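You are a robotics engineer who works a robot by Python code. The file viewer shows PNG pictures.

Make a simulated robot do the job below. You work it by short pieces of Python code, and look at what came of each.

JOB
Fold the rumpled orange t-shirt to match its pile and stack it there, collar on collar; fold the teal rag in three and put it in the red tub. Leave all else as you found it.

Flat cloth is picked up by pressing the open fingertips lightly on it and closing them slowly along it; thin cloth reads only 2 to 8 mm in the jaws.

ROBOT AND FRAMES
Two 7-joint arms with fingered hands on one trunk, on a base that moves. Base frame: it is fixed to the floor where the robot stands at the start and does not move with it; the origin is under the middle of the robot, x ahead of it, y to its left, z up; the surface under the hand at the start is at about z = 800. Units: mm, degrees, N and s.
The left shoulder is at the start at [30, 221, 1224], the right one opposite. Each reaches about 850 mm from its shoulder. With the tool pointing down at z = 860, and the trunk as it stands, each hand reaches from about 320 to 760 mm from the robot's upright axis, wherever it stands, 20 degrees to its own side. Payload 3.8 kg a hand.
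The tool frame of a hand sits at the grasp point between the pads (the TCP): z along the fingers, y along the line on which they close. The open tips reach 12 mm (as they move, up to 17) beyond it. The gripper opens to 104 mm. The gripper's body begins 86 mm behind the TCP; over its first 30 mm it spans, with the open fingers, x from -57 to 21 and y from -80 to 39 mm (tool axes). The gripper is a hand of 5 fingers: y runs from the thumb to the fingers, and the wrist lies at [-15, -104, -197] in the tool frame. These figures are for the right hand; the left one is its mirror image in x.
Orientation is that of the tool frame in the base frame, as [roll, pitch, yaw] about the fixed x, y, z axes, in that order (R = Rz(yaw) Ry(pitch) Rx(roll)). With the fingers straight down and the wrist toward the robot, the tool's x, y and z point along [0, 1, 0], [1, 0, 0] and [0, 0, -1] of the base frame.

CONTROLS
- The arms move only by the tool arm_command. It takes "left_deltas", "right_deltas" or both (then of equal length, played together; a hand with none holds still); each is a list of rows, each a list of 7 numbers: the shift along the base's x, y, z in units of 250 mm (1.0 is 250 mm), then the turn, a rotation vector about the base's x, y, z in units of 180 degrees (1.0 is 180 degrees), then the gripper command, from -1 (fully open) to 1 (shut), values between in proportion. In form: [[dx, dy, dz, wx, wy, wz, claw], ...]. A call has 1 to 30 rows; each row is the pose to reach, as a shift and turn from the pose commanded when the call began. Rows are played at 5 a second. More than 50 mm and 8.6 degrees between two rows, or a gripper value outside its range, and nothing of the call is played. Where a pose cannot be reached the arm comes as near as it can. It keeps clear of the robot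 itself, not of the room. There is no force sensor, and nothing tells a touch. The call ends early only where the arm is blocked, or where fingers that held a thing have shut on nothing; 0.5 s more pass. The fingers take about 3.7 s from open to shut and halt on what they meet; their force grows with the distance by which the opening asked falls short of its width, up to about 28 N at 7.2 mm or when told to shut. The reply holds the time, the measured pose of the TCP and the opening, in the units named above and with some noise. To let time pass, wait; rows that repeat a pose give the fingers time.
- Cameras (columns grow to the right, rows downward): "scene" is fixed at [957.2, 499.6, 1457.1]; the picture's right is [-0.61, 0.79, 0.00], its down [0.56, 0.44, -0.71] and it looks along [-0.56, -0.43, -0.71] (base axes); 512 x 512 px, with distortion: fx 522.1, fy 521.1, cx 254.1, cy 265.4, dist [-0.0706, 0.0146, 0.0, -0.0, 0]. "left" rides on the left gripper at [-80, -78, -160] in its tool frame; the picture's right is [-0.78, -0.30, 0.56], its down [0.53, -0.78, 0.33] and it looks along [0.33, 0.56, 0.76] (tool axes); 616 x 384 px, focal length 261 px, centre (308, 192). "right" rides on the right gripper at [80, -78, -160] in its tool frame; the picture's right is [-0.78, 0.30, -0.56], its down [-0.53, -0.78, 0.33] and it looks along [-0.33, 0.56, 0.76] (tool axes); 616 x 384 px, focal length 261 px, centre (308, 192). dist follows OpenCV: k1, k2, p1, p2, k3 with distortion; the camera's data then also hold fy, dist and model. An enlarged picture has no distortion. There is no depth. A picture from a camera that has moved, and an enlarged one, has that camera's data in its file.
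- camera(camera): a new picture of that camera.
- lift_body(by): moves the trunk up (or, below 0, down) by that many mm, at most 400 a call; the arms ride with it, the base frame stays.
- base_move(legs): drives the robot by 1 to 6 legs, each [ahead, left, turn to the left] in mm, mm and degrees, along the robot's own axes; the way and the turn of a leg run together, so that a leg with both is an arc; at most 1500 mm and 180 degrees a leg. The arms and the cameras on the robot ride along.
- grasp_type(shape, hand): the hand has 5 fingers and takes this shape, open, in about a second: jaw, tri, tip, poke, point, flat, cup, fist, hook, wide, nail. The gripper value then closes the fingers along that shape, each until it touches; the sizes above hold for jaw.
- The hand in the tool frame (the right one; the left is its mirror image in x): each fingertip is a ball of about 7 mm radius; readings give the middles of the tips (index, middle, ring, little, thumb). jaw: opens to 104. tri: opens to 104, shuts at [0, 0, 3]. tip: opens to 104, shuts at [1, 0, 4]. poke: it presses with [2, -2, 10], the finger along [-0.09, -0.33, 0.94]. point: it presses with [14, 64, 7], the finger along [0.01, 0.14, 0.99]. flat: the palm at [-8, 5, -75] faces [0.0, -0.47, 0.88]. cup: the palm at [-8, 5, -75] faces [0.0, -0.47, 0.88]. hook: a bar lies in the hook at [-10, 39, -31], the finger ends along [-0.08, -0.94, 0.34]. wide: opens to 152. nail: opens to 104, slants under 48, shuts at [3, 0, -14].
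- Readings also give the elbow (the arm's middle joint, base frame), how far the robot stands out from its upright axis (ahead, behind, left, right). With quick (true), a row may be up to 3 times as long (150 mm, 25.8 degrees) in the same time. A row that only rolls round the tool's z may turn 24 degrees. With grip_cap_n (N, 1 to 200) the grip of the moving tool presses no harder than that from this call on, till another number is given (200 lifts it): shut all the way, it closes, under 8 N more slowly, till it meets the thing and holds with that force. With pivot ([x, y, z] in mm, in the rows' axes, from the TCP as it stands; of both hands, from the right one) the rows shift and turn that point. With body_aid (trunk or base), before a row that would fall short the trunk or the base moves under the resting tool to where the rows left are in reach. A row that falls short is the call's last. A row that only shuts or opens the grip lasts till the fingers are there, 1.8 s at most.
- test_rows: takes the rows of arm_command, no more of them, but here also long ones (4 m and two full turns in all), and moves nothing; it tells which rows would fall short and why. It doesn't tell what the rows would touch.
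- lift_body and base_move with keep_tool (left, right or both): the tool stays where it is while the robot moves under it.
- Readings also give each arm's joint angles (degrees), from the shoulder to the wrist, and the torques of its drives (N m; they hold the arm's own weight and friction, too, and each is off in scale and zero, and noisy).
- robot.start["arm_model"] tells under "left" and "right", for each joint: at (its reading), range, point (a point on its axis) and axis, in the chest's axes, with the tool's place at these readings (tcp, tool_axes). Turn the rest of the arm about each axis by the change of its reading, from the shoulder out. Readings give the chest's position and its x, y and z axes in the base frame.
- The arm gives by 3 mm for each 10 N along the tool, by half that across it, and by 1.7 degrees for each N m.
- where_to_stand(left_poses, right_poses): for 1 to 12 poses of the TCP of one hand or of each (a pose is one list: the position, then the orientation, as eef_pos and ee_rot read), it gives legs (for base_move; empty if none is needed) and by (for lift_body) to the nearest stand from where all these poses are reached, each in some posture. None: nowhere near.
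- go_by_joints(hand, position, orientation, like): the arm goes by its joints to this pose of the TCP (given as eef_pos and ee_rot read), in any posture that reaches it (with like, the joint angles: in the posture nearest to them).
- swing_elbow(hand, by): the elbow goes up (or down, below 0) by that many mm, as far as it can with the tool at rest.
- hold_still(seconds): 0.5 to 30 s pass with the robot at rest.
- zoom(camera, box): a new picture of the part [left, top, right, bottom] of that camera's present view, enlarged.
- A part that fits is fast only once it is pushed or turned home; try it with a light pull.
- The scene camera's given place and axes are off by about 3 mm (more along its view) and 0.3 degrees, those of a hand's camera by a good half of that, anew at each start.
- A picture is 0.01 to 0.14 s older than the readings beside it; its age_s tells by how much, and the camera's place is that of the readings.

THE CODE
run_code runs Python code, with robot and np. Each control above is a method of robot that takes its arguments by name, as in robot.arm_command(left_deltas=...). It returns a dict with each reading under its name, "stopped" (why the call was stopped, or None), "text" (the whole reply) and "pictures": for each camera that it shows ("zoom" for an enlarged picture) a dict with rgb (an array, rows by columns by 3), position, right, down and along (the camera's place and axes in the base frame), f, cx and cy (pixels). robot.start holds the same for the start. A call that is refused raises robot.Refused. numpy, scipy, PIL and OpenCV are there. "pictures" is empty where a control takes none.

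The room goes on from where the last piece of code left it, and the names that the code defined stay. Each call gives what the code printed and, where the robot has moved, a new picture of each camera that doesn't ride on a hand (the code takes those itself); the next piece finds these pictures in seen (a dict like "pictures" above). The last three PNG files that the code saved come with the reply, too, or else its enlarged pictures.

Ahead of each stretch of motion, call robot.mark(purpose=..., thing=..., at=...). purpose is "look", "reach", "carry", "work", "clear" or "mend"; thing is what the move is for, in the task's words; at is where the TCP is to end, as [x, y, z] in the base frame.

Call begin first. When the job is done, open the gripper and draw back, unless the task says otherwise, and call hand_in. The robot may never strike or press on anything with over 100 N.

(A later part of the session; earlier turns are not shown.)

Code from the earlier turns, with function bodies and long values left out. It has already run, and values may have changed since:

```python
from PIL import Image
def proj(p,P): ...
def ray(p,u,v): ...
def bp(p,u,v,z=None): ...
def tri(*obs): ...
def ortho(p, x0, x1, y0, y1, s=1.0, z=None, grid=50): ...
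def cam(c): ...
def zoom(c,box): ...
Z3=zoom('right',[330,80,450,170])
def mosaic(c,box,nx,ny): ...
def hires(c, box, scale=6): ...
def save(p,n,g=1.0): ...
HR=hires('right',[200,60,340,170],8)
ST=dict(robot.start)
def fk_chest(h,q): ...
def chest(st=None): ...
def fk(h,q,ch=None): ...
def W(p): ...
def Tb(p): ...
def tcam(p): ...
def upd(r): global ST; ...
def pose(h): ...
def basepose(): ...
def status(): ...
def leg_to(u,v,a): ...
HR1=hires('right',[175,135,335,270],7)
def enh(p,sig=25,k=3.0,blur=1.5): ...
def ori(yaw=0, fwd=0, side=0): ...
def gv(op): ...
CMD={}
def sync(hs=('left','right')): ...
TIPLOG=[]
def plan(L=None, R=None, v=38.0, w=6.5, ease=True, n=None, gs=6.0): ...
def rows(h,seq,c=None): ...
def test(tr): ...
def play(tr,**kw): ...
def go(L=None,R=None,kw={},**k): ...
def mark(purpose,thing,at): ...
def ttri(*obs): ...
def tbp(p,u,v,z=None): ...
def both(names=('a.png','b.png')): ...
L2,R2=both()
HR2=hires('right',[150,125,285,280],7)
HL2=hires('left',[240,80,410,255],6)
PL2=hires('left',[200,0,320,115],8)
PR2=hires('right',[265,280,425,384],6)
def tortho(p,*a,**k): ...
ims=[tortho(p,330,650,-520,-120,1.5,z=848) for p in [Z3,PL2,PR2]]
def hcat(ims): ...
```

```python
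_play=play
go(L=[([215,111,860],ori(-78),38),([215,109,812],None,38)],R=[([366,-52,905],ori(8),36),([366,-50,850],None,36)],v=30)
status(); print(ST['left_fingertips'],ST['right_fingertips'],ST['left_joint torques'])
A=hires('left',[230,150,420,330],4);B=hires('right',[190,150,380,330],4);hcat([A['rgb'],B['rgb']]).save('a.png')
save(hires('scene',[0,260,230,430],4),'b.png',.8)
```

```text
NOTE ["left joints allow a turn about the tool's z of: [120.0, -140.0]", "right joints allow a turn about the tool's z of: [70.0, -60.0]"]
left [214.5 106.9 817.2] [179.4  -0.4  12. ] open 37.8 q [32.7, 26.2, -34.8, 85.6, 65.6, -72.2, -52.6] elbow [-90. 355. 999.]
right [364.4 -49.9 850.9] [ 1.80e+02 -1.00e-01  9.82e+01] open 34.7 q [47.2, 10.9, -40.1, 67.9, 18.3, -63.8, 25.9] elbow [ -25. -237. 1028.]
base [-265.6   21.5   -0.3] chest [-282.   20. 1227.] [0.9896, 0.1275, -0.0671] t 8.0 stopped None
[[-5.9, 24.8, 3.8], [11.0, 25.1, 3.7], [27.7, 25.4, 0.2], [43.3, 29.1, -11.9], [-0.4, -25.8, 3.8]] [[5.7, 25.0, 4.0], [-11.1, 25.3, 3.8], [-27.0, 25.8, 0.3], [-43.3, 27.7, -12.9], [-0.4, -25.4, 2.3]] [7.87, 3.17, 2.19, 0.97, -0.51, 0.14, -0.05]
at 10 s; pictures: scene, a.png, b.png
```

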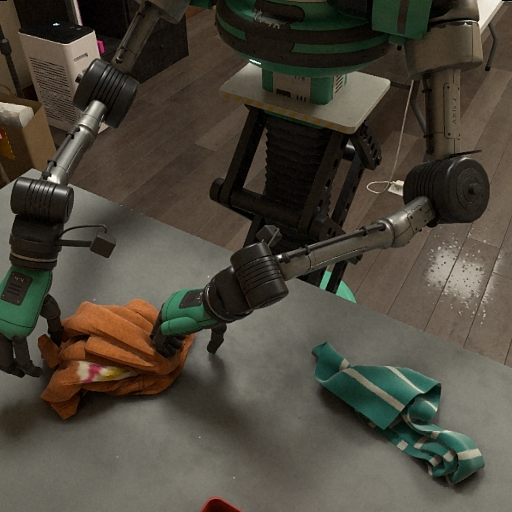

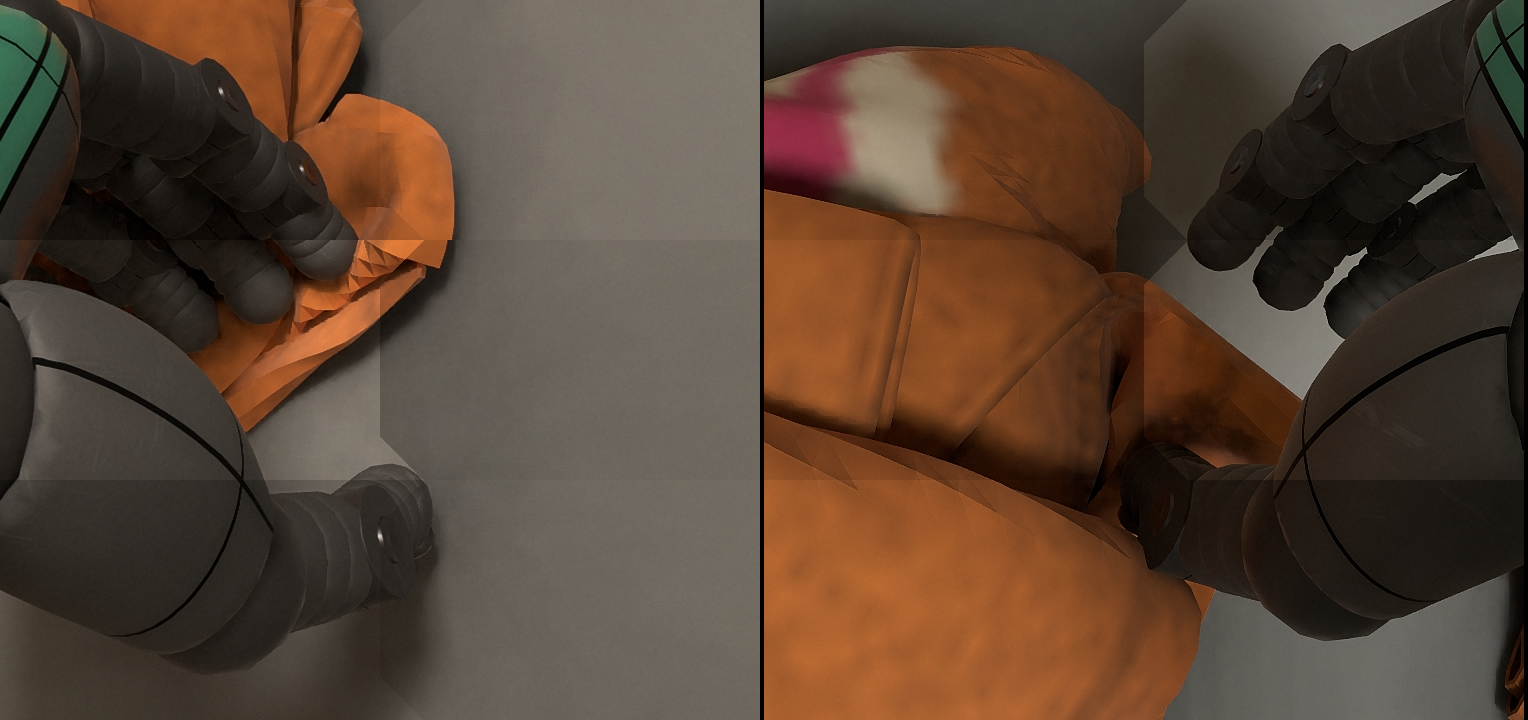

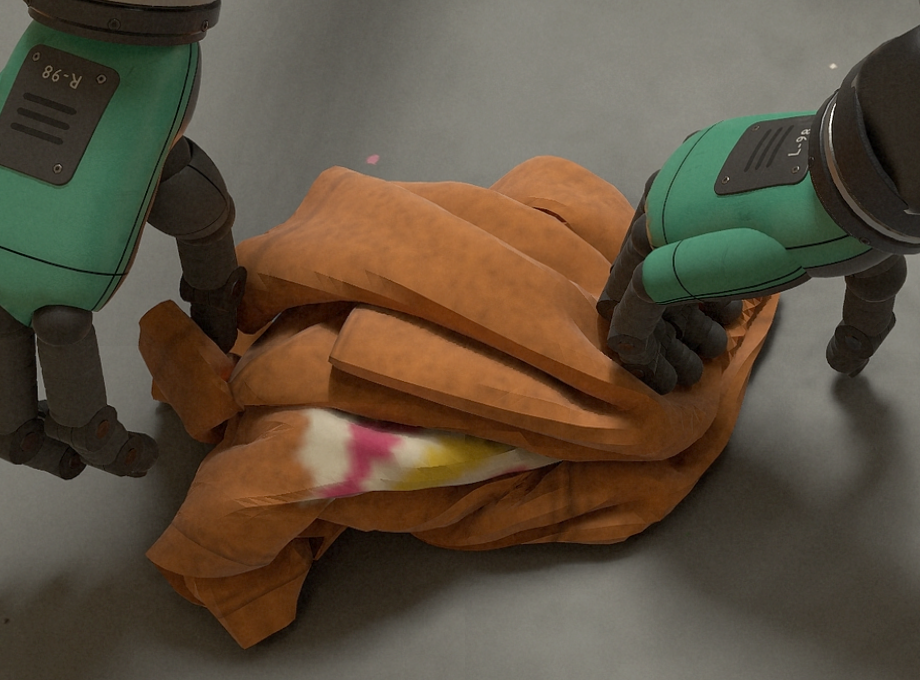

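```python
go(L=[([215,107,813.5],None,0)],R=[(None,None,0)],ease=False,gs=4.5)
status(); print(ST['left_fingertips'],ST['right_fingertips'],ST['left_joint torques'])
def tips_view(n='a.png',box=((230,150,420,330),(190,150,380,330)),s=3):
    A=zoom('left',box[0]);B=zoom('right',box[1]);hcat([A['rgb'],B['rgb']]).save(n); return A,B
tips_view()
save(zoom('scene',[0,230,230,460]),'b.png',.8)
```

```text
NOTE ["left joints allow a turn about the tool's z of: [120.0, -140.0]", "right joints allow a turn about the tool's z of: [70.0, -60.0]"]
left [214.4 106.2 814.6] [ 1.8e+02 -1.0e-01  1.2e+01] open 2.5 q [32.9, 26.0, -35.1, 85.3, 65.1, -72.4, -52.3] elbow [-89. 354. 999.]
right [364.8 -50.4 850.9] [180.   -0.2  98.2] open 2.8 q [47.2, 11.0, -40.1, 68.1, 18.4, -63.9, 25.9] elbow [ -25. -238. 1028.]
base [-265.6   21.5   -0.3] chest [-281.   20. 1226.] [0.9895, 0.1275, -0.0679] t 14.6 stopped None
[[-9.1, -2.1, -0.3], [10.9, 4.8, 1.2], [26.9, 5.6, -0.8], [43.1, 6.0, -12.1], [-1.2, 12.9, -6.9]] [[6.6, 10.4, 4.1], [-11.3, 8.2, 2.5], [-27.1, 4.4, -0.5], [-43.1, 6.9, -11.3], [0.1, -2.2, 0.2]] [10.82, 2.29, 3.66, 2.81, 0.21, 0.23, 0.02]
at 16 s; pictures: scene, a.png, b.png
```

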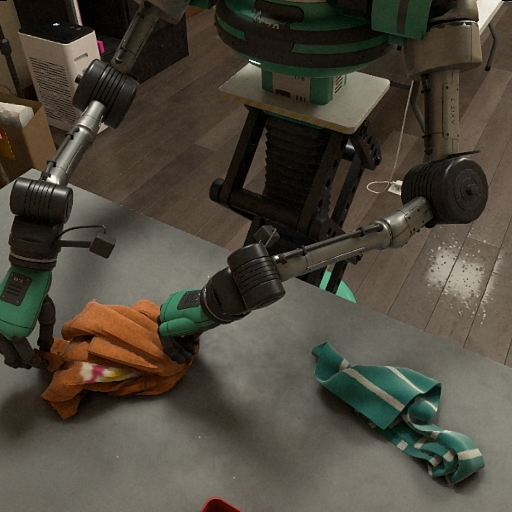

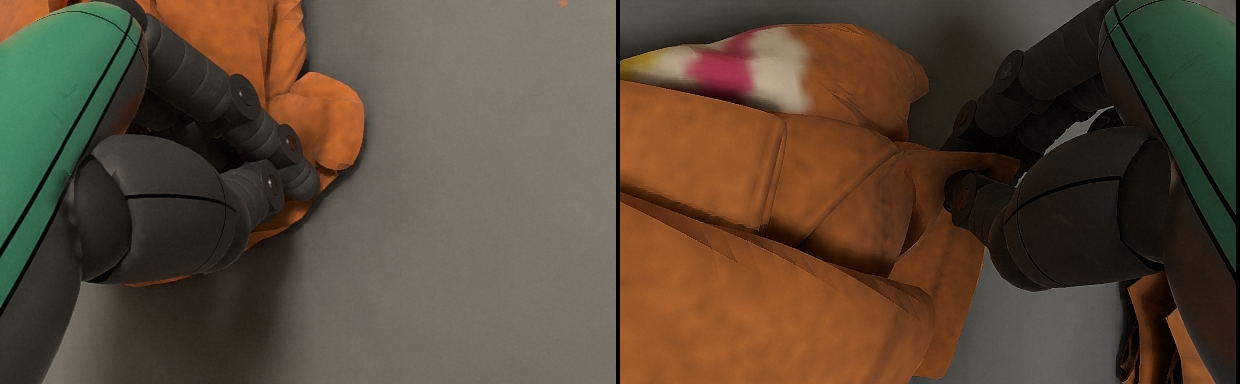

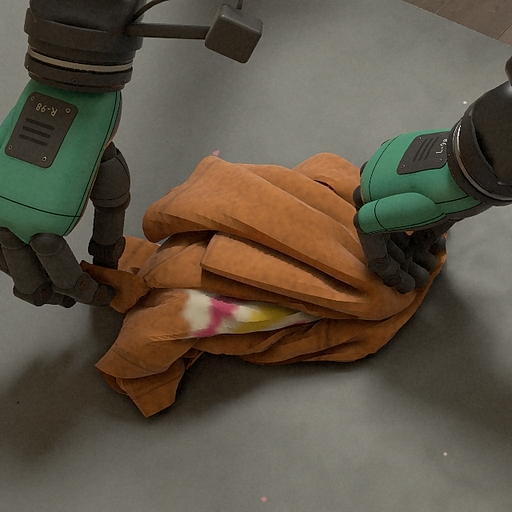

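```python
A=hires('left',[270,190,390,300],8);save(A,'a.png',.7)
save(hires('scene',[130,290,215,385],9),'b.png',.55)
B=cam('right');Image.fromarray(B['rgb']).resize((1232,768),Image.LANCZOS).save('c.png')
```

```text
at 16 s; pictures: a.png, b.png, c.png
```

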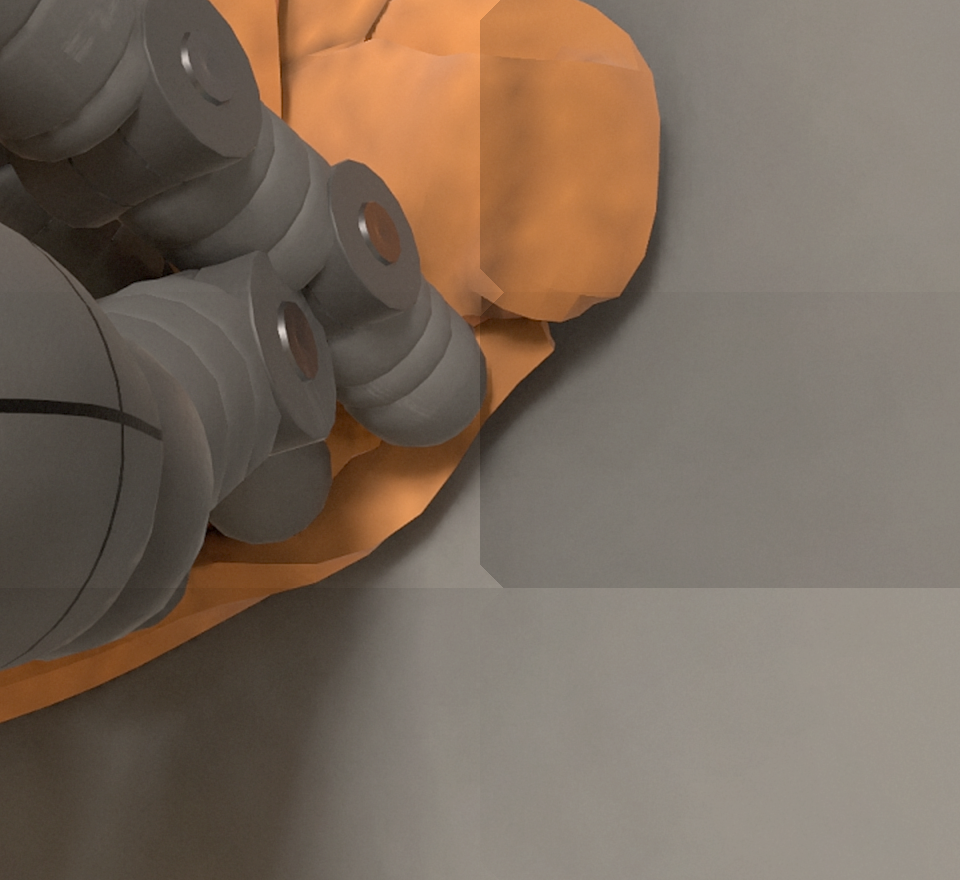

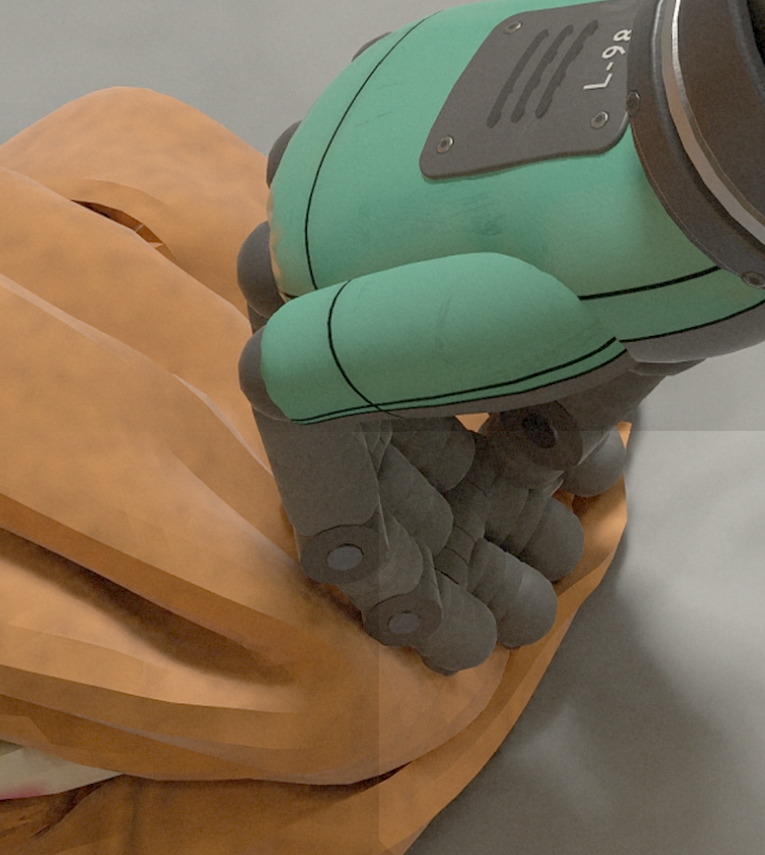

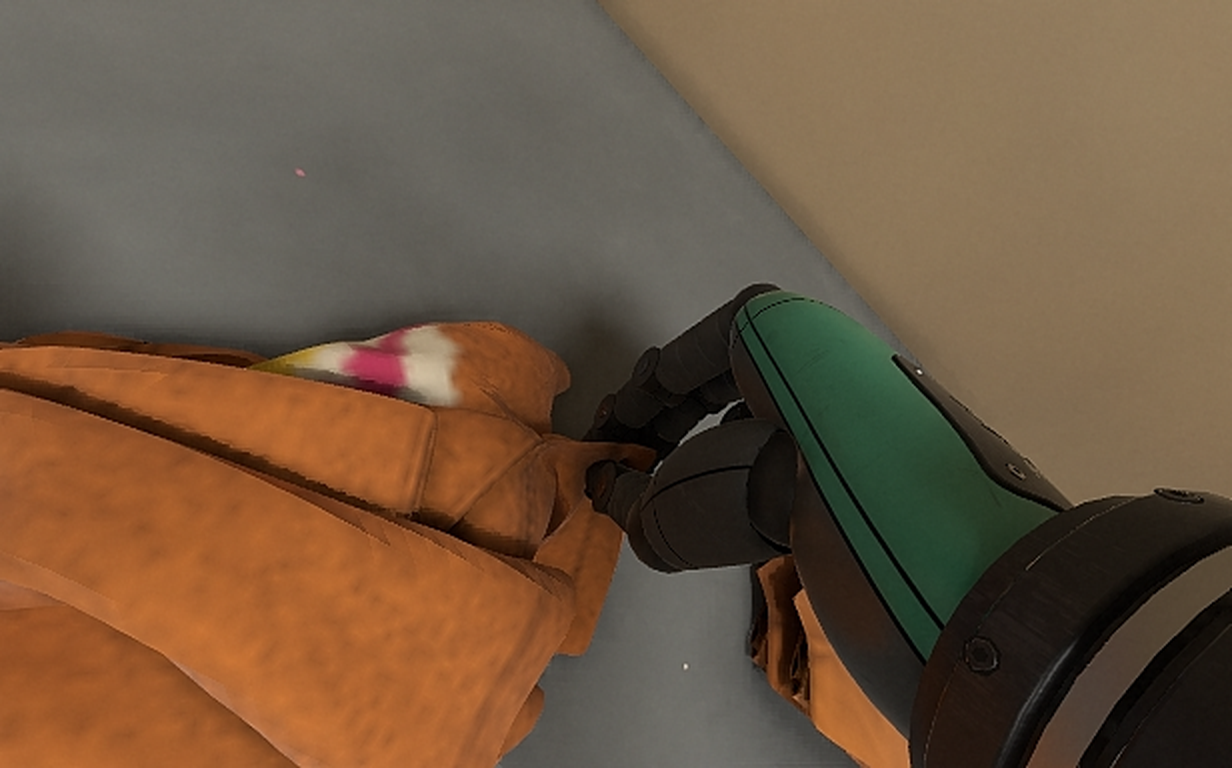

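```python
import io,contextlib
def play(tr,**kw):
    N=len(next(iter(tr.values()))); nc=int(np.ceil(N/30)); cuts=np.linspace(0,N,nc+1).round().astype(int)
    for a,b in zip(cuts[:-1],cuts[1:]):
        r=upd(robot.arm_command(**{h+'_deltas':rows(h,s[a:b]) for h,s in tr.items()},**kw))
        for h,s in tr.items():
            CMD[h]=[np.array(s[b-1][0],float),s[b-1][1],s[b-1][2]]
            TIPLOG.append((h,ST[h+'_shape'],ST[h+'_opening'],ST[h+'_fingertips']))
        extra=[l for l in r['text'].split('\n') if not any(l.startswith(k) for k in robot.start.keys()) and 'allow a turn' not in l]
        if extra: print('NOTE',extra)
        if r['stopped']:
            print('STOPPED',r['stopped']); sync(tr.keys()); return r
    return r
def tips():
    for h in['left','right']: print(h,ST[h+'_fingertips'])
mark('work','orange t-shirt',[215,125,860])
go(L=[([212,120,860],None,0)],R=[([355,-60,895],None,0)],v=15)
status();tips();tips_view()
save(zoom('scene',[0,230,230,460]),'b.png',.8)
```

```text
left [211.5 119.5 860.2] [-179.9    0.    12.1] open 0.0 q [34.2, 29.1, -32.9, 91.5, 67.2, -77.4, -48.2] elbow [ -87.  370. 1009.]
right [354.4 -60.9 895.1] [180.   -0.2  98.2] open 2.8 q [47.2, 14.2, -38.1, 77.2, 20.1, -71.5, 25.8] elbow [ -26. -255. 1030.]
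base [-265.6   21.5   -0.3] chest [-281.   20. 1226.] [0.9895, 0.1274, -0.0682] t 17.1 stopped None
left [[-8.3, 4.2, 4.0], [11.1, 3.3, 3.9], [26.9, 3.9, 0.3], [42.5, 6.2, -11.9], [1.3, 9.5, -1.2]]
right [[6.6, 10.4, 4.1], [-11.3, 8.2, 2.5], [-27.1, 3.7, 0.0], [-43.5, 6.0, -12.3], [0.1, -2.2, 0.2]]
at 18 s; pictures: scene, a.png, b.png
```

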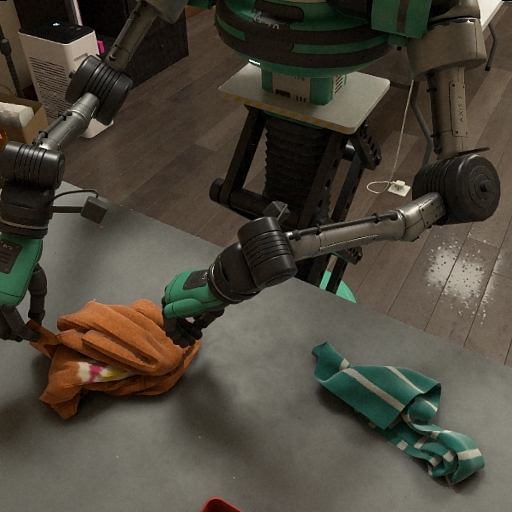

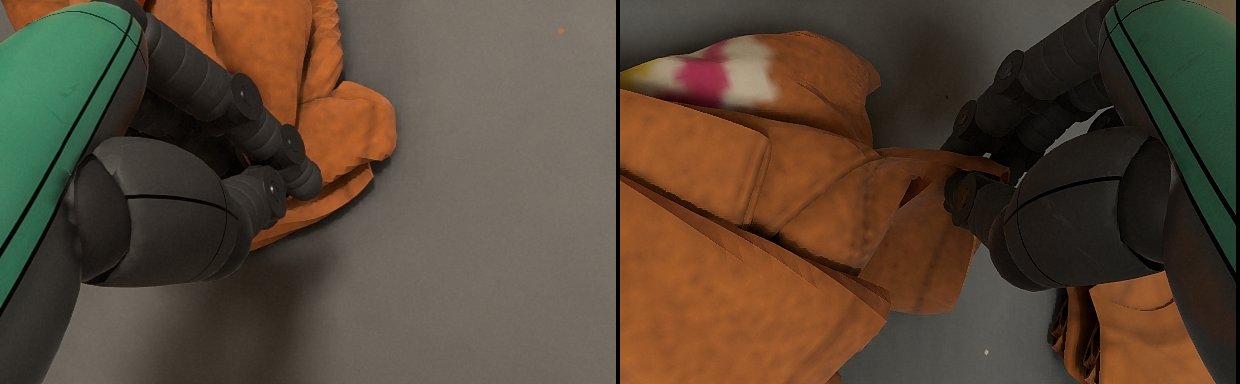

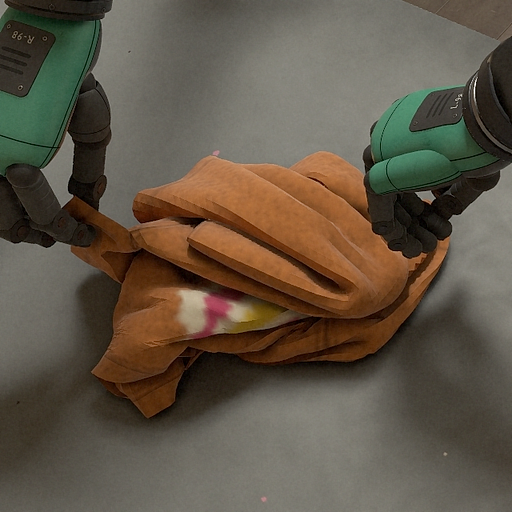

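```python
A=hires('left',[280,160,380,285],8);save(A,'a.png',.8)
B=hires('scene',[130,290,215,385],9);save(B,'b.png',.7)
hcat([tortho(A,160,300,20,150,5,z=806,grid=10),tortho(B,160,300,20,150,5,z=806,grid=10)]).save('c.png')
```

```text
at 18 s; pictures: a.png, b.png, c.png
```

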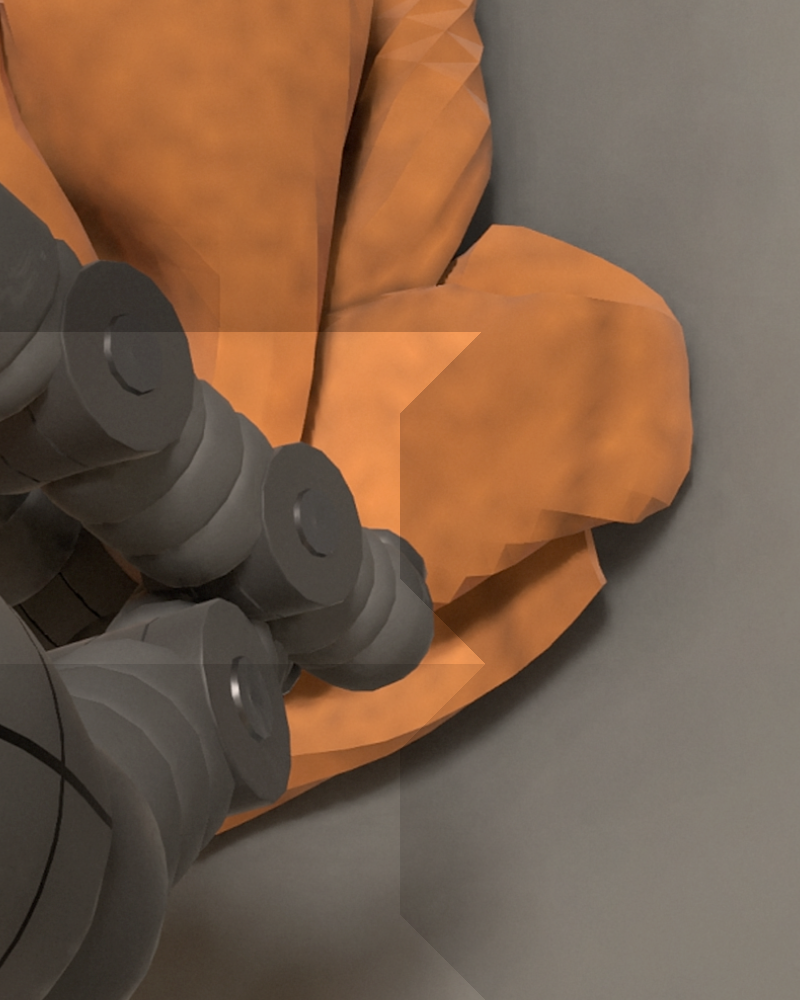

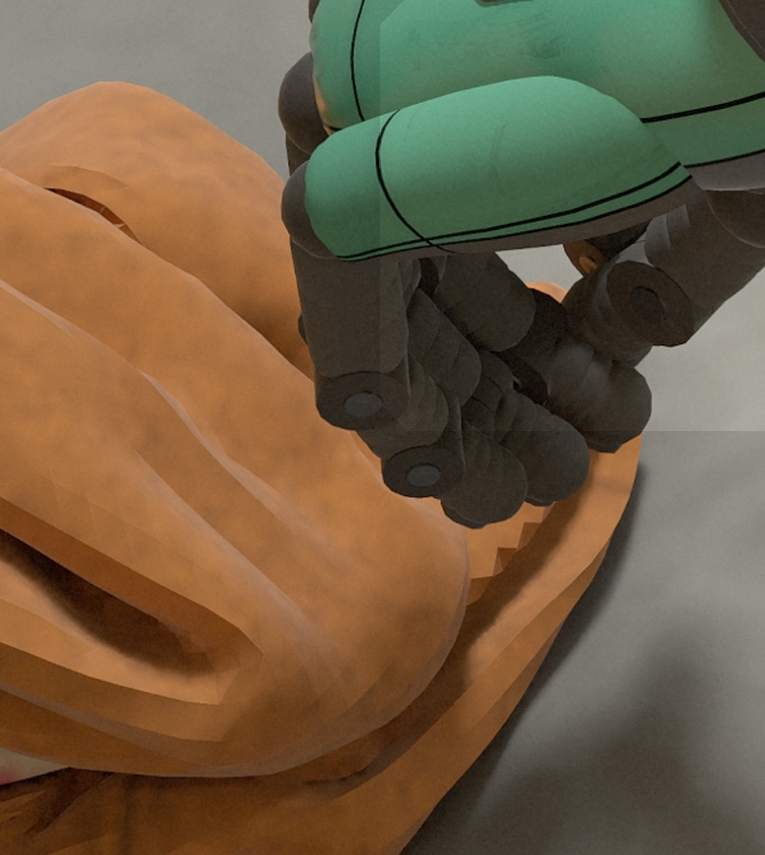

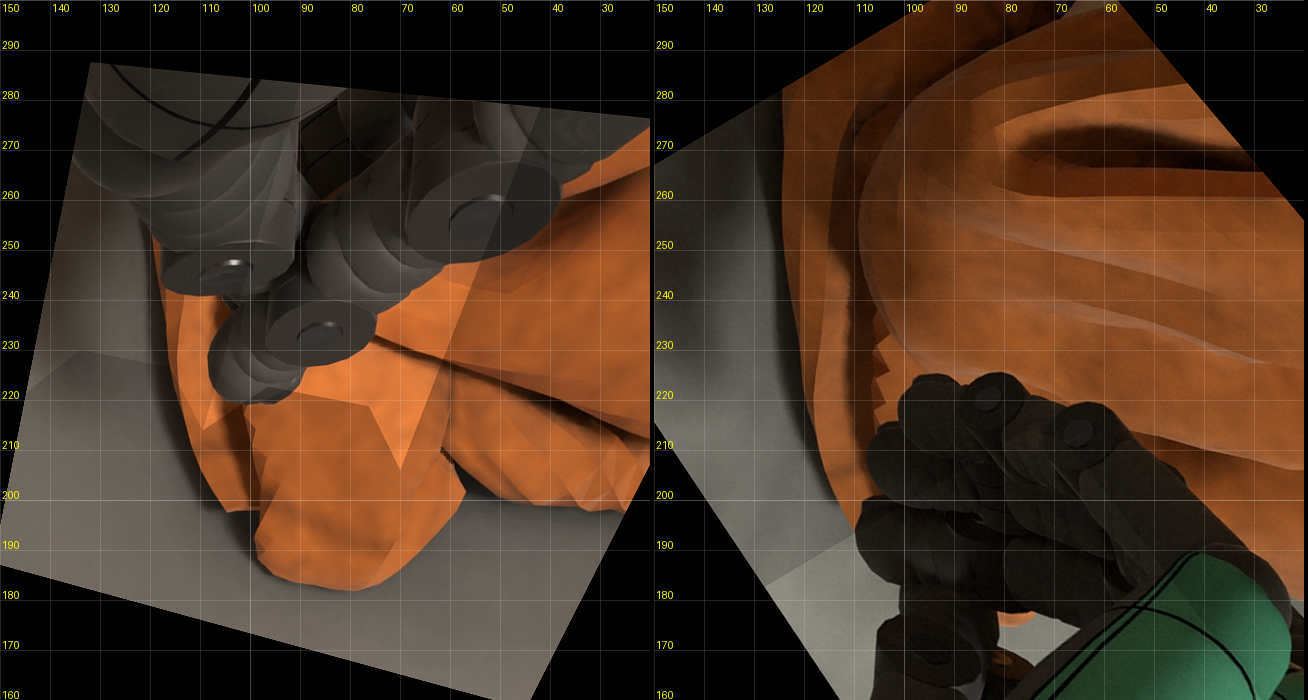

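```python
mark('mend','orange t-shirt',[213,93,812])
go(L=[([212,100,850],ori(-78,-8),40),([212,93,812],None,40)],v=20,gs=7)
status();tips()
A=zoom('left',[230,150,420,330])
tr=plan(L=[([212,93,810],None,0)],ease=False,gs=4.5); play(tr)
status();tips()
B=zoom('left',[230,150,420,330]);hcat([A['rgb'],B['rgb']]).save('a.png')
```

```text
left [212.4  91.1 820.6] [-173.    -0.5   12.1] open 38.6 q [37.2, 23.5, -40.2, 85.3, 58.5, -76.1, -44.9] elbow [ -72.  341. 1006.]
right [352.9 -60.1 896.2] [ 1.799e+02 -1.000e-01  9.820e+01] open 2.8 q [47.2, 14.1, -38.2, 77.0, 20.1, -71.4, 25.8] elbow [ -26. -254. 1030.]
base [-265.7   21.6   -0.3] chest [-283.   20. 1226.] [0.9896, 0.1276, -0.0663] t 20.7 stopped None
left [[-7.1, 24.0, 3.4], [11.0, 22.3, 1.9], [27.1, 24.7, 0.3], [43.2, 28.7, -11.7], [0.3, -28.6, 2.8]]
right [[6.6, 10.4, 4.1], [-11.3, 8.2, 2.5], [-27.1, 3.7, 0.0], [-43.5, 6.0, -12.3], [0.1, -2.2, 0.2]]
left [212.5  89.3 818. ] [-172.7   -0.4   11.9] open 7.3 q [37.3, 23.2, -40.5, 84.9, 58.3, -76.1, -45.0] elbow [ -71.  338. 1006.]
right [353.5 -60.3 896.1] [179.9  -0.2  98.2] open 2.8 q [47.2, 14.1, -38.2, 77.1, 20.1, -71.5, 25.8] elbow [ -26. -254. 1030.]
base [-265.6   21.5   -0.3] chest [-282.   19. 1226.] [0.9896, 0.1275, -0.067] t 24.1 stopped None
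left [[-3.7, 8.6, 2.2], [10.6, 8.5, 0.2], [27.9, 7.7, -0.1], [42.9, 9.0, -12.8], [0.1, 3.9, -3.1]]
right [[6.6, 10.4, 4.1], [-11.3, 8.2, 2.5], [-27.1, 3.7, 0.0], [-43.5, 6.0, -12.3], [0.1, -2.2, 0.2]]
at 25 s; pictures: scene, a.png
```

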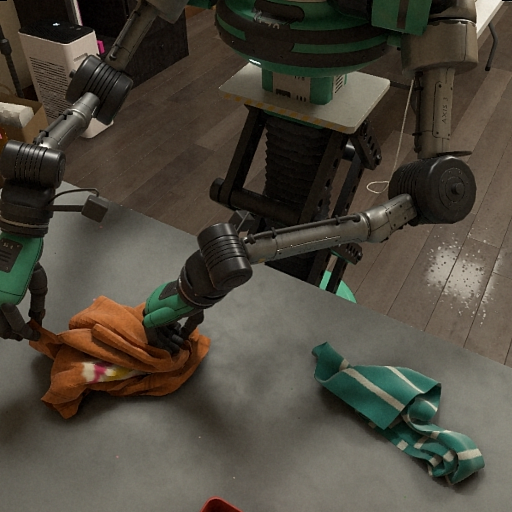

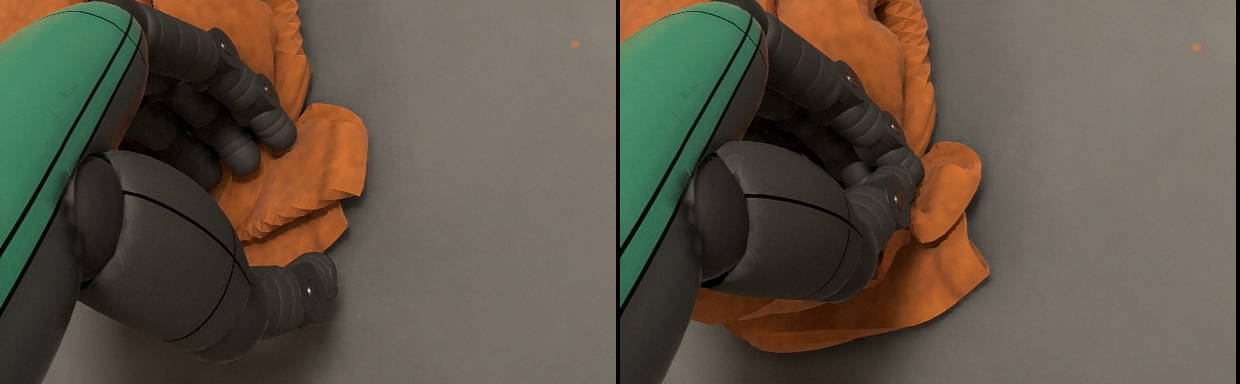

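```python
mark('work','orange t-shirt',[215,130,900])
go(L=[([215,100,860],None,0),([220,125,900],ori(-65,0),0)],R=[([345,-70,915],None,0),([335,-80,940],None,0)],v=16)
status();tips();tips_view()
save(zoom('scene',[0,230,230,460]),'b.png',.8)
```

```text
STOPPED stopped in row 6 (left hand): the held thing left the tool; the commanded pose is now the measured one
left [216.8 111.1 884. ] [-176.5   -0.3   19.2] open 0.0 q [36.7, 28.1, -34.2, 94.9, 60.9, -79.4, -36.1] elbow [ -77.  365. 1014.]
right [338.3 -75.8 928.9] [ 1.799e+02 -1.000e-01  9.820e+01] open 2.8 q [46.4, 17.6, -36.0, 85.3, 22.1, -77.4, 25.7] elbow [ -32. -272. 1031.]
base [-265.6   21.5   -0.3] chest [-281.   20. 1226.] [0.9895, 0.1274, -0.0675] t 26.0 stopped stopped in row 6 (left hand): the held thing left the tool; the commanded pose is now the measured one
left [[-6.9, 2.2, 3.4], [11.0, 2.4, 3.4], [27.4, 2.9, 0.5], [43.0, 5.1, -12.2], [1.3, 16.4, -5.3]]
right [[6.6, 10.4, 4.1], [-11.3, 8.2, 2.5], [-27.1, 3.7, 0.0], [-43.5, 6.0, -12.3], [0.1, -2.2, 0.2]]
at 27 s; pictures: scene, a.png, b.png
```

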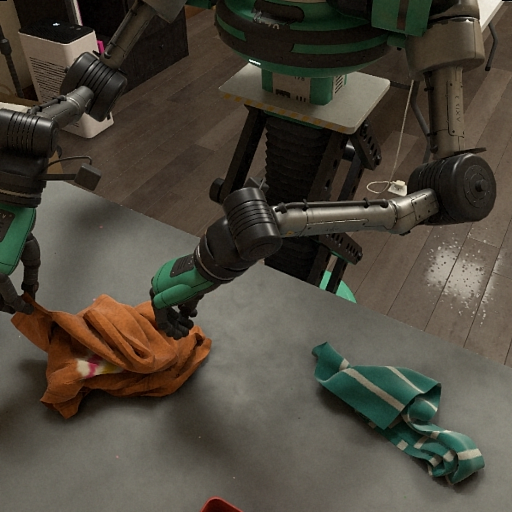

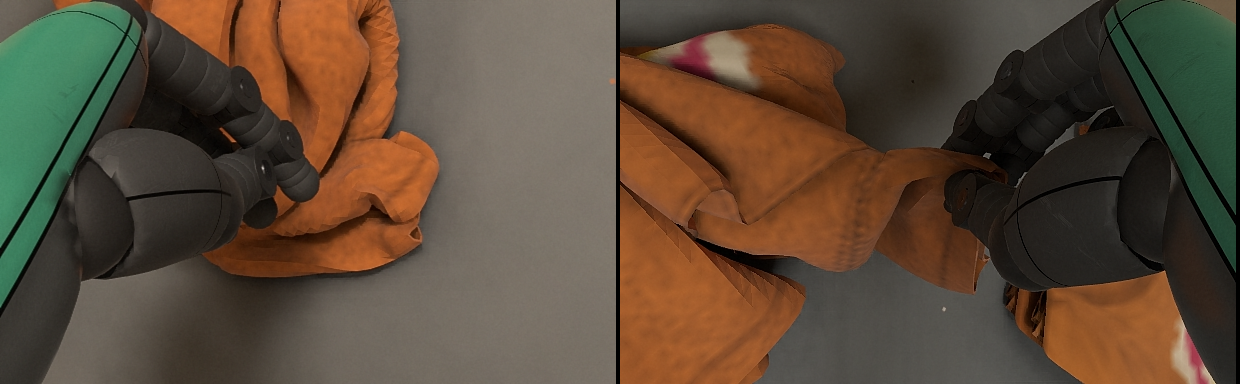

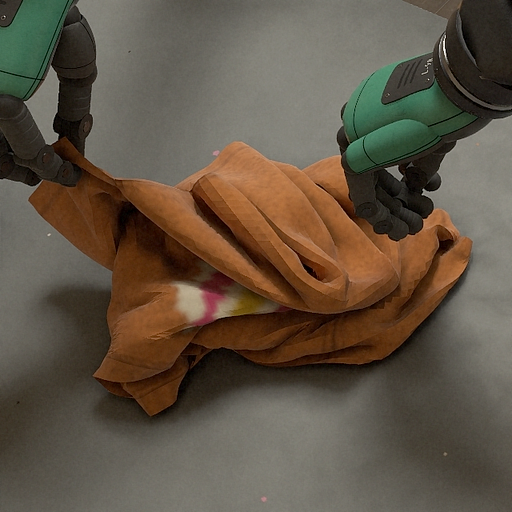

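```python
CMD['left'][2]=0;CMD['right'][2]=0
tr=plan(L=[([200,190,930],ori(-30,0,-25),25),([190,240,980],ori(0,0,-55),55),([190,250,1010],ori(20,0,-75),70)],
        R=[([310,-70,1080],ori(15,15),0),([280,-55,1240],ori(20,35),0),([260,-40,1390],ori(25,55),0)],v=32)
print(len(tr['left']),test(tr))
```

```text
21 every row is in reach
at 27 s; pictures: scene
```

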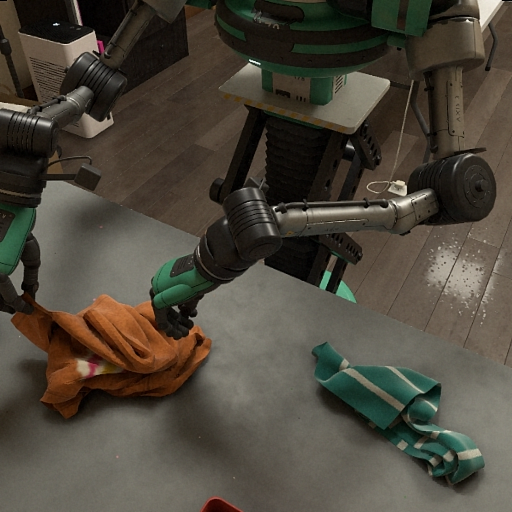

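```python
mark('work','orange t-shirt',[260,-40,1390])
play(tr);status();tips()
L3,R3=both()
save(hires('scene',[0,0,260,400],2.5),'c.png',.8)
```

```text
left [ 190.8  249.9 1008.8] [179.3  74.7 109.3] open 68.0 q [-10.7, 17.6, 20.9, 121.3, 76.5, -51.9, 30.7] elbow [-285.  339.  951.]
right [ 260.5  -40.2 1389.5] [ 1.252e+02 -1.000e-01  1.149e+02] open 2.8 q [66.9, 18.7, -19.3, 119.1, 29.0, -75.5, 22.6] elbow [  22. -285. 1122.]
base [-265.6   21.5   -0.3] chest [-281.   20. 1227.] [0.9895, 0.1274, -0.0676] t 31.4 stopped None
left [[-6.1, 42.6, 3.6], [11.2, 41.9, 3.7], [27.5, 41.6, 0.4], [42.7, 41.8, -11.7], [-0.3, -43.3, 2.2]]
right [[6.6, 10.4, 4.1], [-11.3, 8.2, 2.5], [-27.1, 3.7, 0.0], [-43.5, 6.0, -12.3], [0.1, -2.2, 0.2]]
at 37 s; pictures: scene, a.png, b.png, c.png
```

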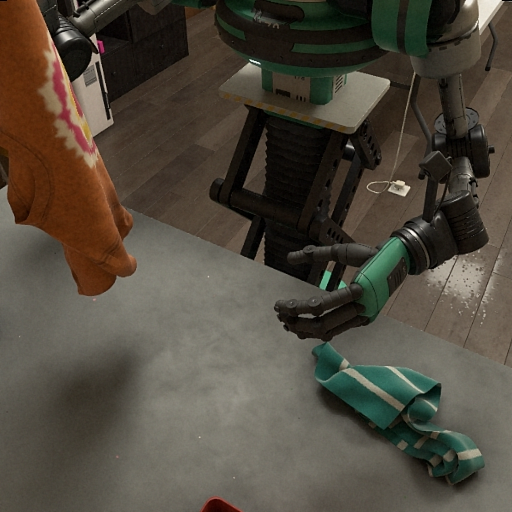

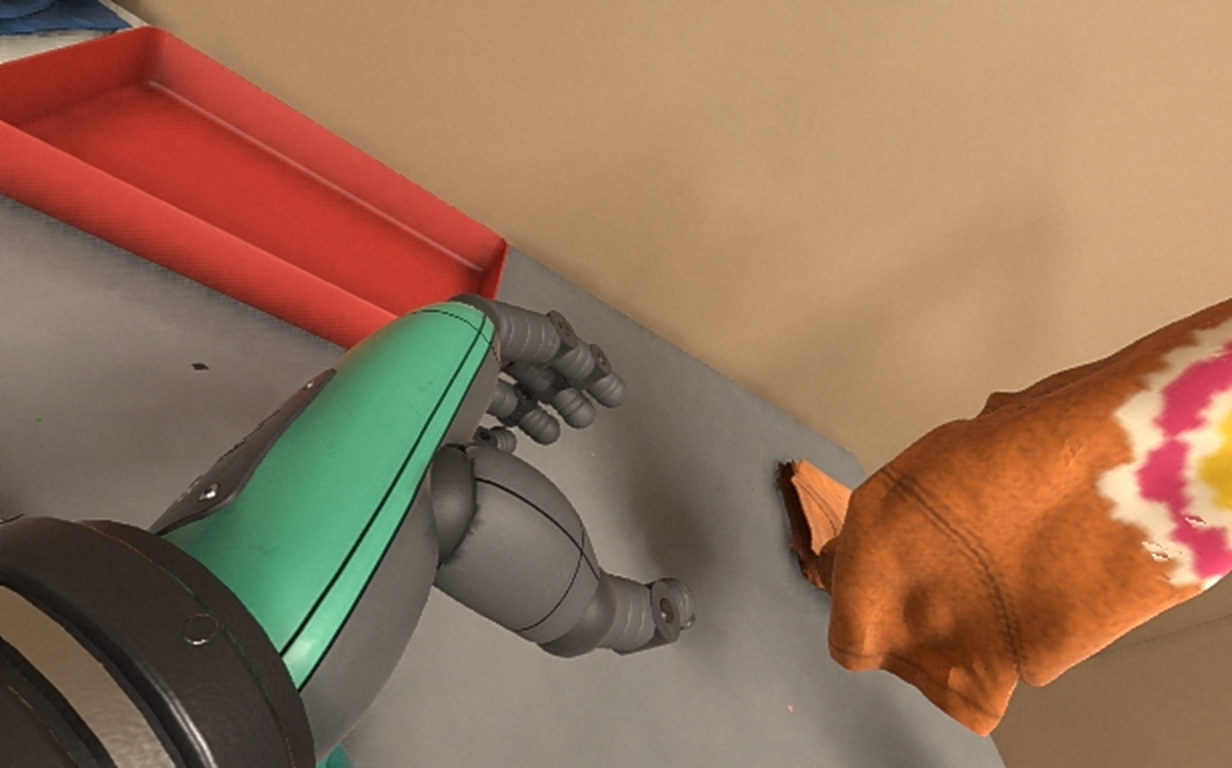

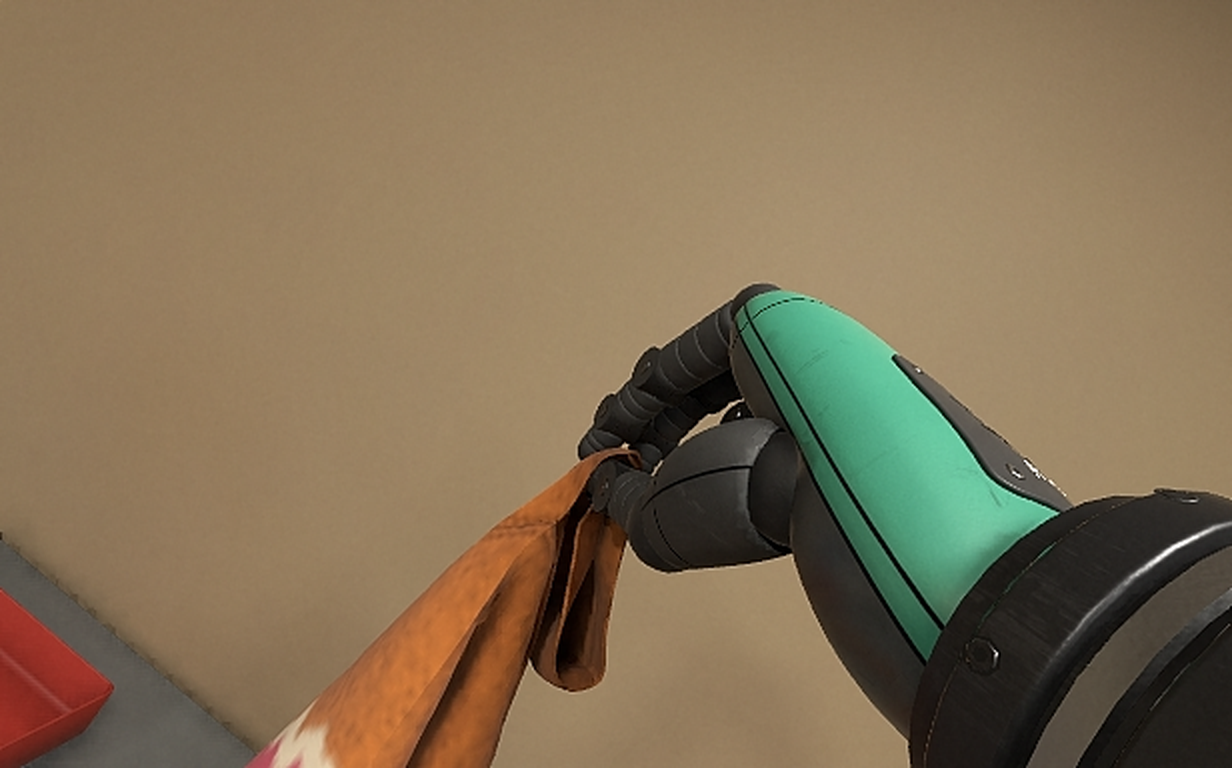

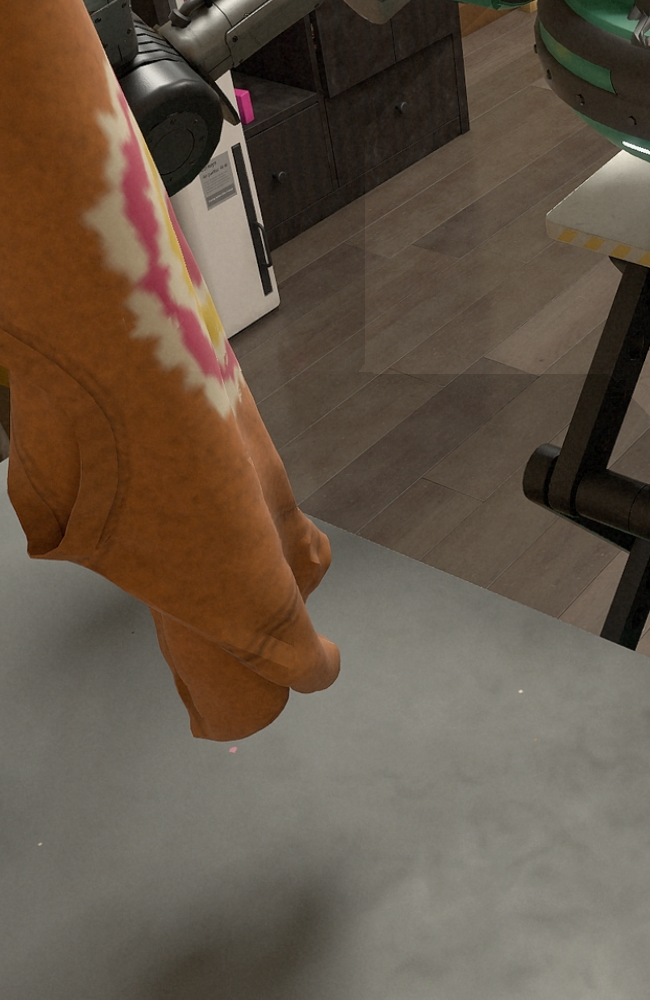

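```python
r=robot.camera(camera='scene');print(r.get('time_s'))
A=hires('scene',[0,120,150,310],5.5);save(A,'a.png',.75)
B=hires('left',[390,130,616,384],4);save(B,'b.png',.9)
r=robot.camera(camera='scene');print(r['text'])
```

```text
None
taken
at 48 s; pictures: a.png, b.png
```

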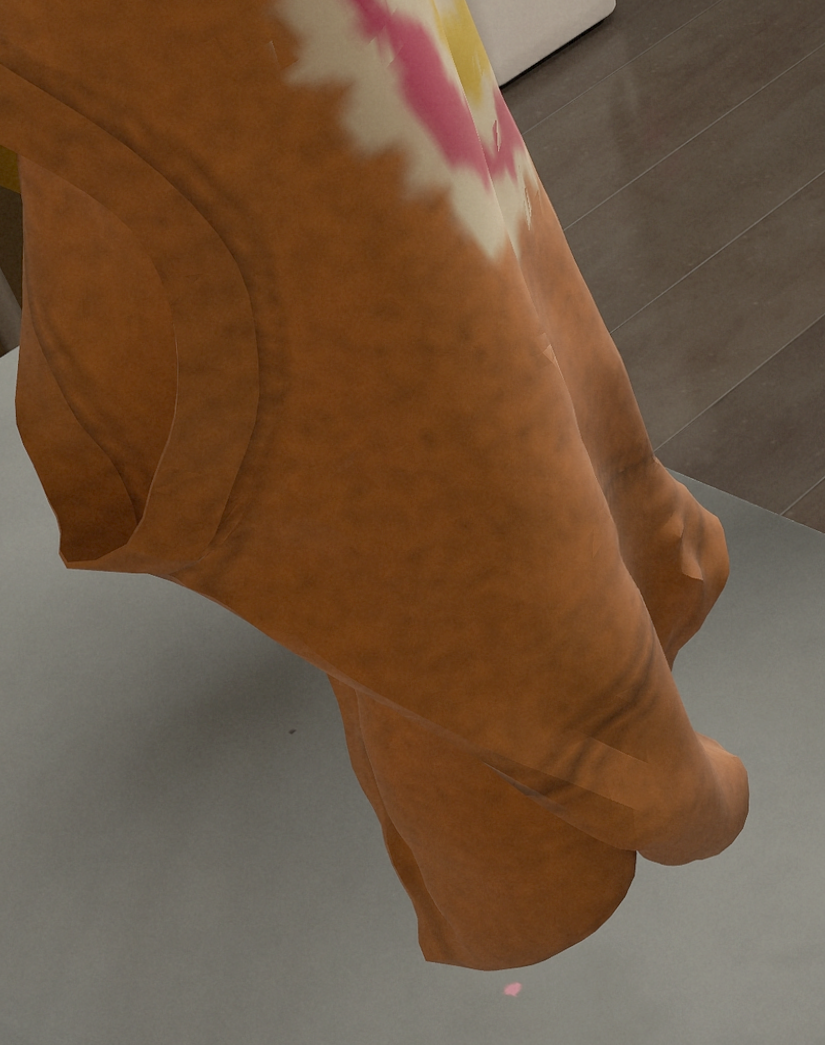

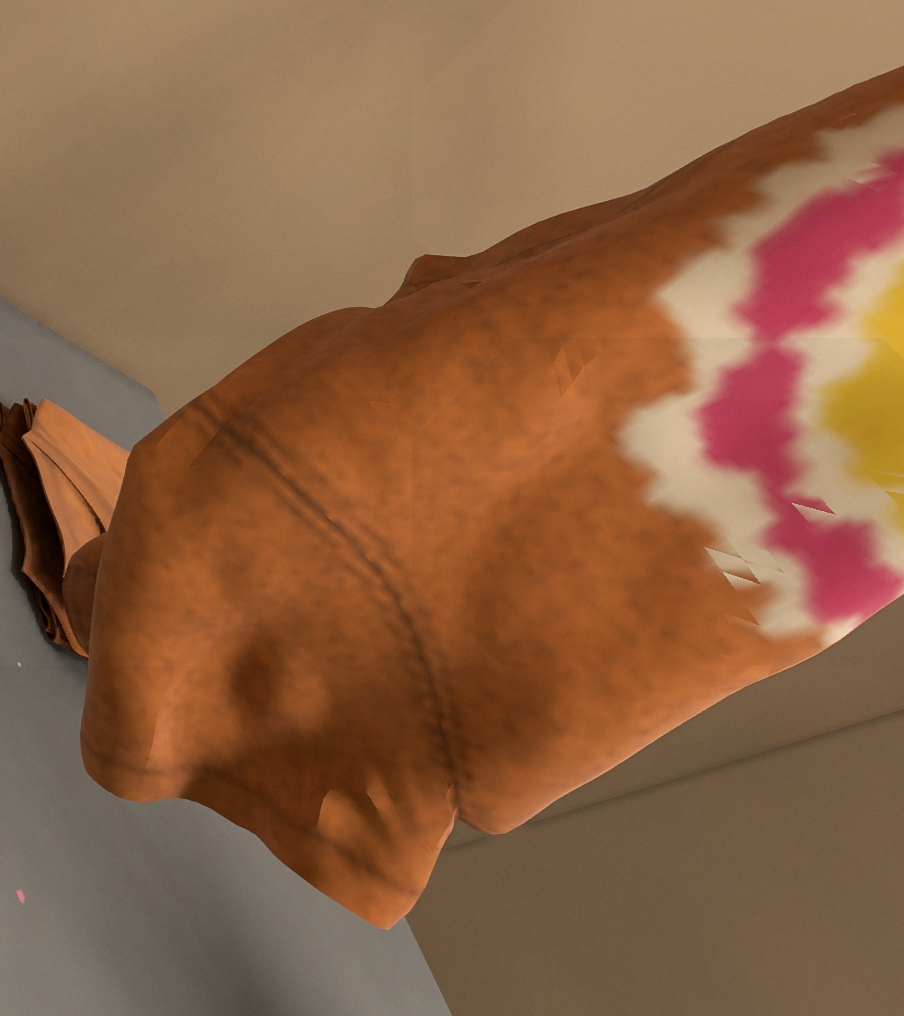

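```python
print('shoulder',ttri((A,530,795),(B,190,405)))
print('neck',ttri((A,63,567),(B,418,257)))
print('armpit',ttri((A,655,460),(B,457,815)))
print('underarm c',ttri((A,728,560),(B,388,928)))
print('sleeve top mid',ttri((A,640,855),(B,130,447)),ttri((A,690,865),(B,105,560)))
print('sleeve tip',ttri((A,745,790),(B,85,760)),ttri((A,730,755),(B,120,795)))
print('hem low',ttri((A,425,960),(B,65,580)))
print('sh mid',ttri((A,330,672),(B,320,315)))
print('print low',ttri((A,497,260),(B,620,435)))
print(tcam(B)['position'],tcam(A)['position'])
```

```text
shoulder (array([ 290.8,   43.3, 1017.1]), array([0.8, 0.8]))
neck (array([ 336.4,  -16.2, 1090. ]), array([1.2, 1.2]))
armpit (array([ 178.9,  -20.9, 1008.1]), array([1.5, 1.5]))
underarm c (array([161.9, -20.7, 970.8]), array([7.5, 7.5]))
sleeve top mid (array([279. ,  58.9, 997.9]), array([2.2, 2.2])) (array([256.4,  47.1, 968.8]), array([2.8, 2.8]))
sleeve tip (array([209.7,  20.1, 930.4]), array([4.5, 4.5])) (array([201.4,   7.7, 930.7]), array([3.8, 3.8]))
hem low (array([290.8, -15.9, 923.2]), array([3.7, 3.7]))
sh mid (array([ 311.5,   19.9, 1060. ]), array([1.8, 1.8]))
print low (array([ 236. ,    9.4, 1106.3]), array([3.3, 3.3]))
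[  71.57608605  347.66770616 1127.6       ] [ 573.79949462  431.02823571 1457.1       ]
at 48 s; pictures: none, as the robot has not moved
```

```python
def dens(c,n=200):
    c=np.array(c,float); s=np.r_[0,np.cumsum(np.linalg.norm(np.diff(c,axis=0),axis=1))]; t=np.linspace(0,s[-1],n)
    return np.stack([np.interp(t,s,c[:,0]),np.interp(t,s,c[:,1])],1)
def curve3(pa,ptsa,pb,curveb):
    ta,tb=tcam(pa),tcam(pb); cb=dens(curveb); out=[]
    for q in ptsa:
        rs=[tri((ta,*q),(tb,*c)) for c in cb]; i=int(np.argmin([r[1][0] for r in rs])); out.append(rs[i][0]); print(q,rs[i],cb[i].round())
    return np.array(out)
seamB=[(190,405),(240,435),(300,490),(380,570),(415,630),(440,720),(457,815)]
_=curve3(A,[(530,795),(550,775),(575,745),(620,705),(645,665),(610,495),(635,472),(655,460)],B,seamB)
```

```text
(530, 795) (array([ 290.8,   43.3, 1017.1]), array([0.8, 0.8])) [190. 405.]
(550, 775) (array([ 286.4,   46.1, 1019.8]), array([0., 0.])) [194. 408.]
(575, 745) (array([ 279.2,   47.9, 1023.6]), array([0.1, 0.1])) [210. 417.]
(620, 705) (array([ 268.3,   52.4, 1029.1]), array([0., 0.])) [232. 430.]
(645, 665) (array([ 258.4,   51.7, 1032.7]), array([0., 0.])) [258. 451.]
(610, 495) (array([ 217.3,    4.9, 1032.3]), array([0., 0.])) [412. 625.]
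(635, 472) (array([ 202.2,   -2.3, 1025.9]), array([0., 0.])) [432. 691.]
(655, 460) (array([ 192.6,   -5.5, 1021.7]), array([0., 0.])) [442. 734.]
at 48 s; pictures: none, as the robot has not moved
```

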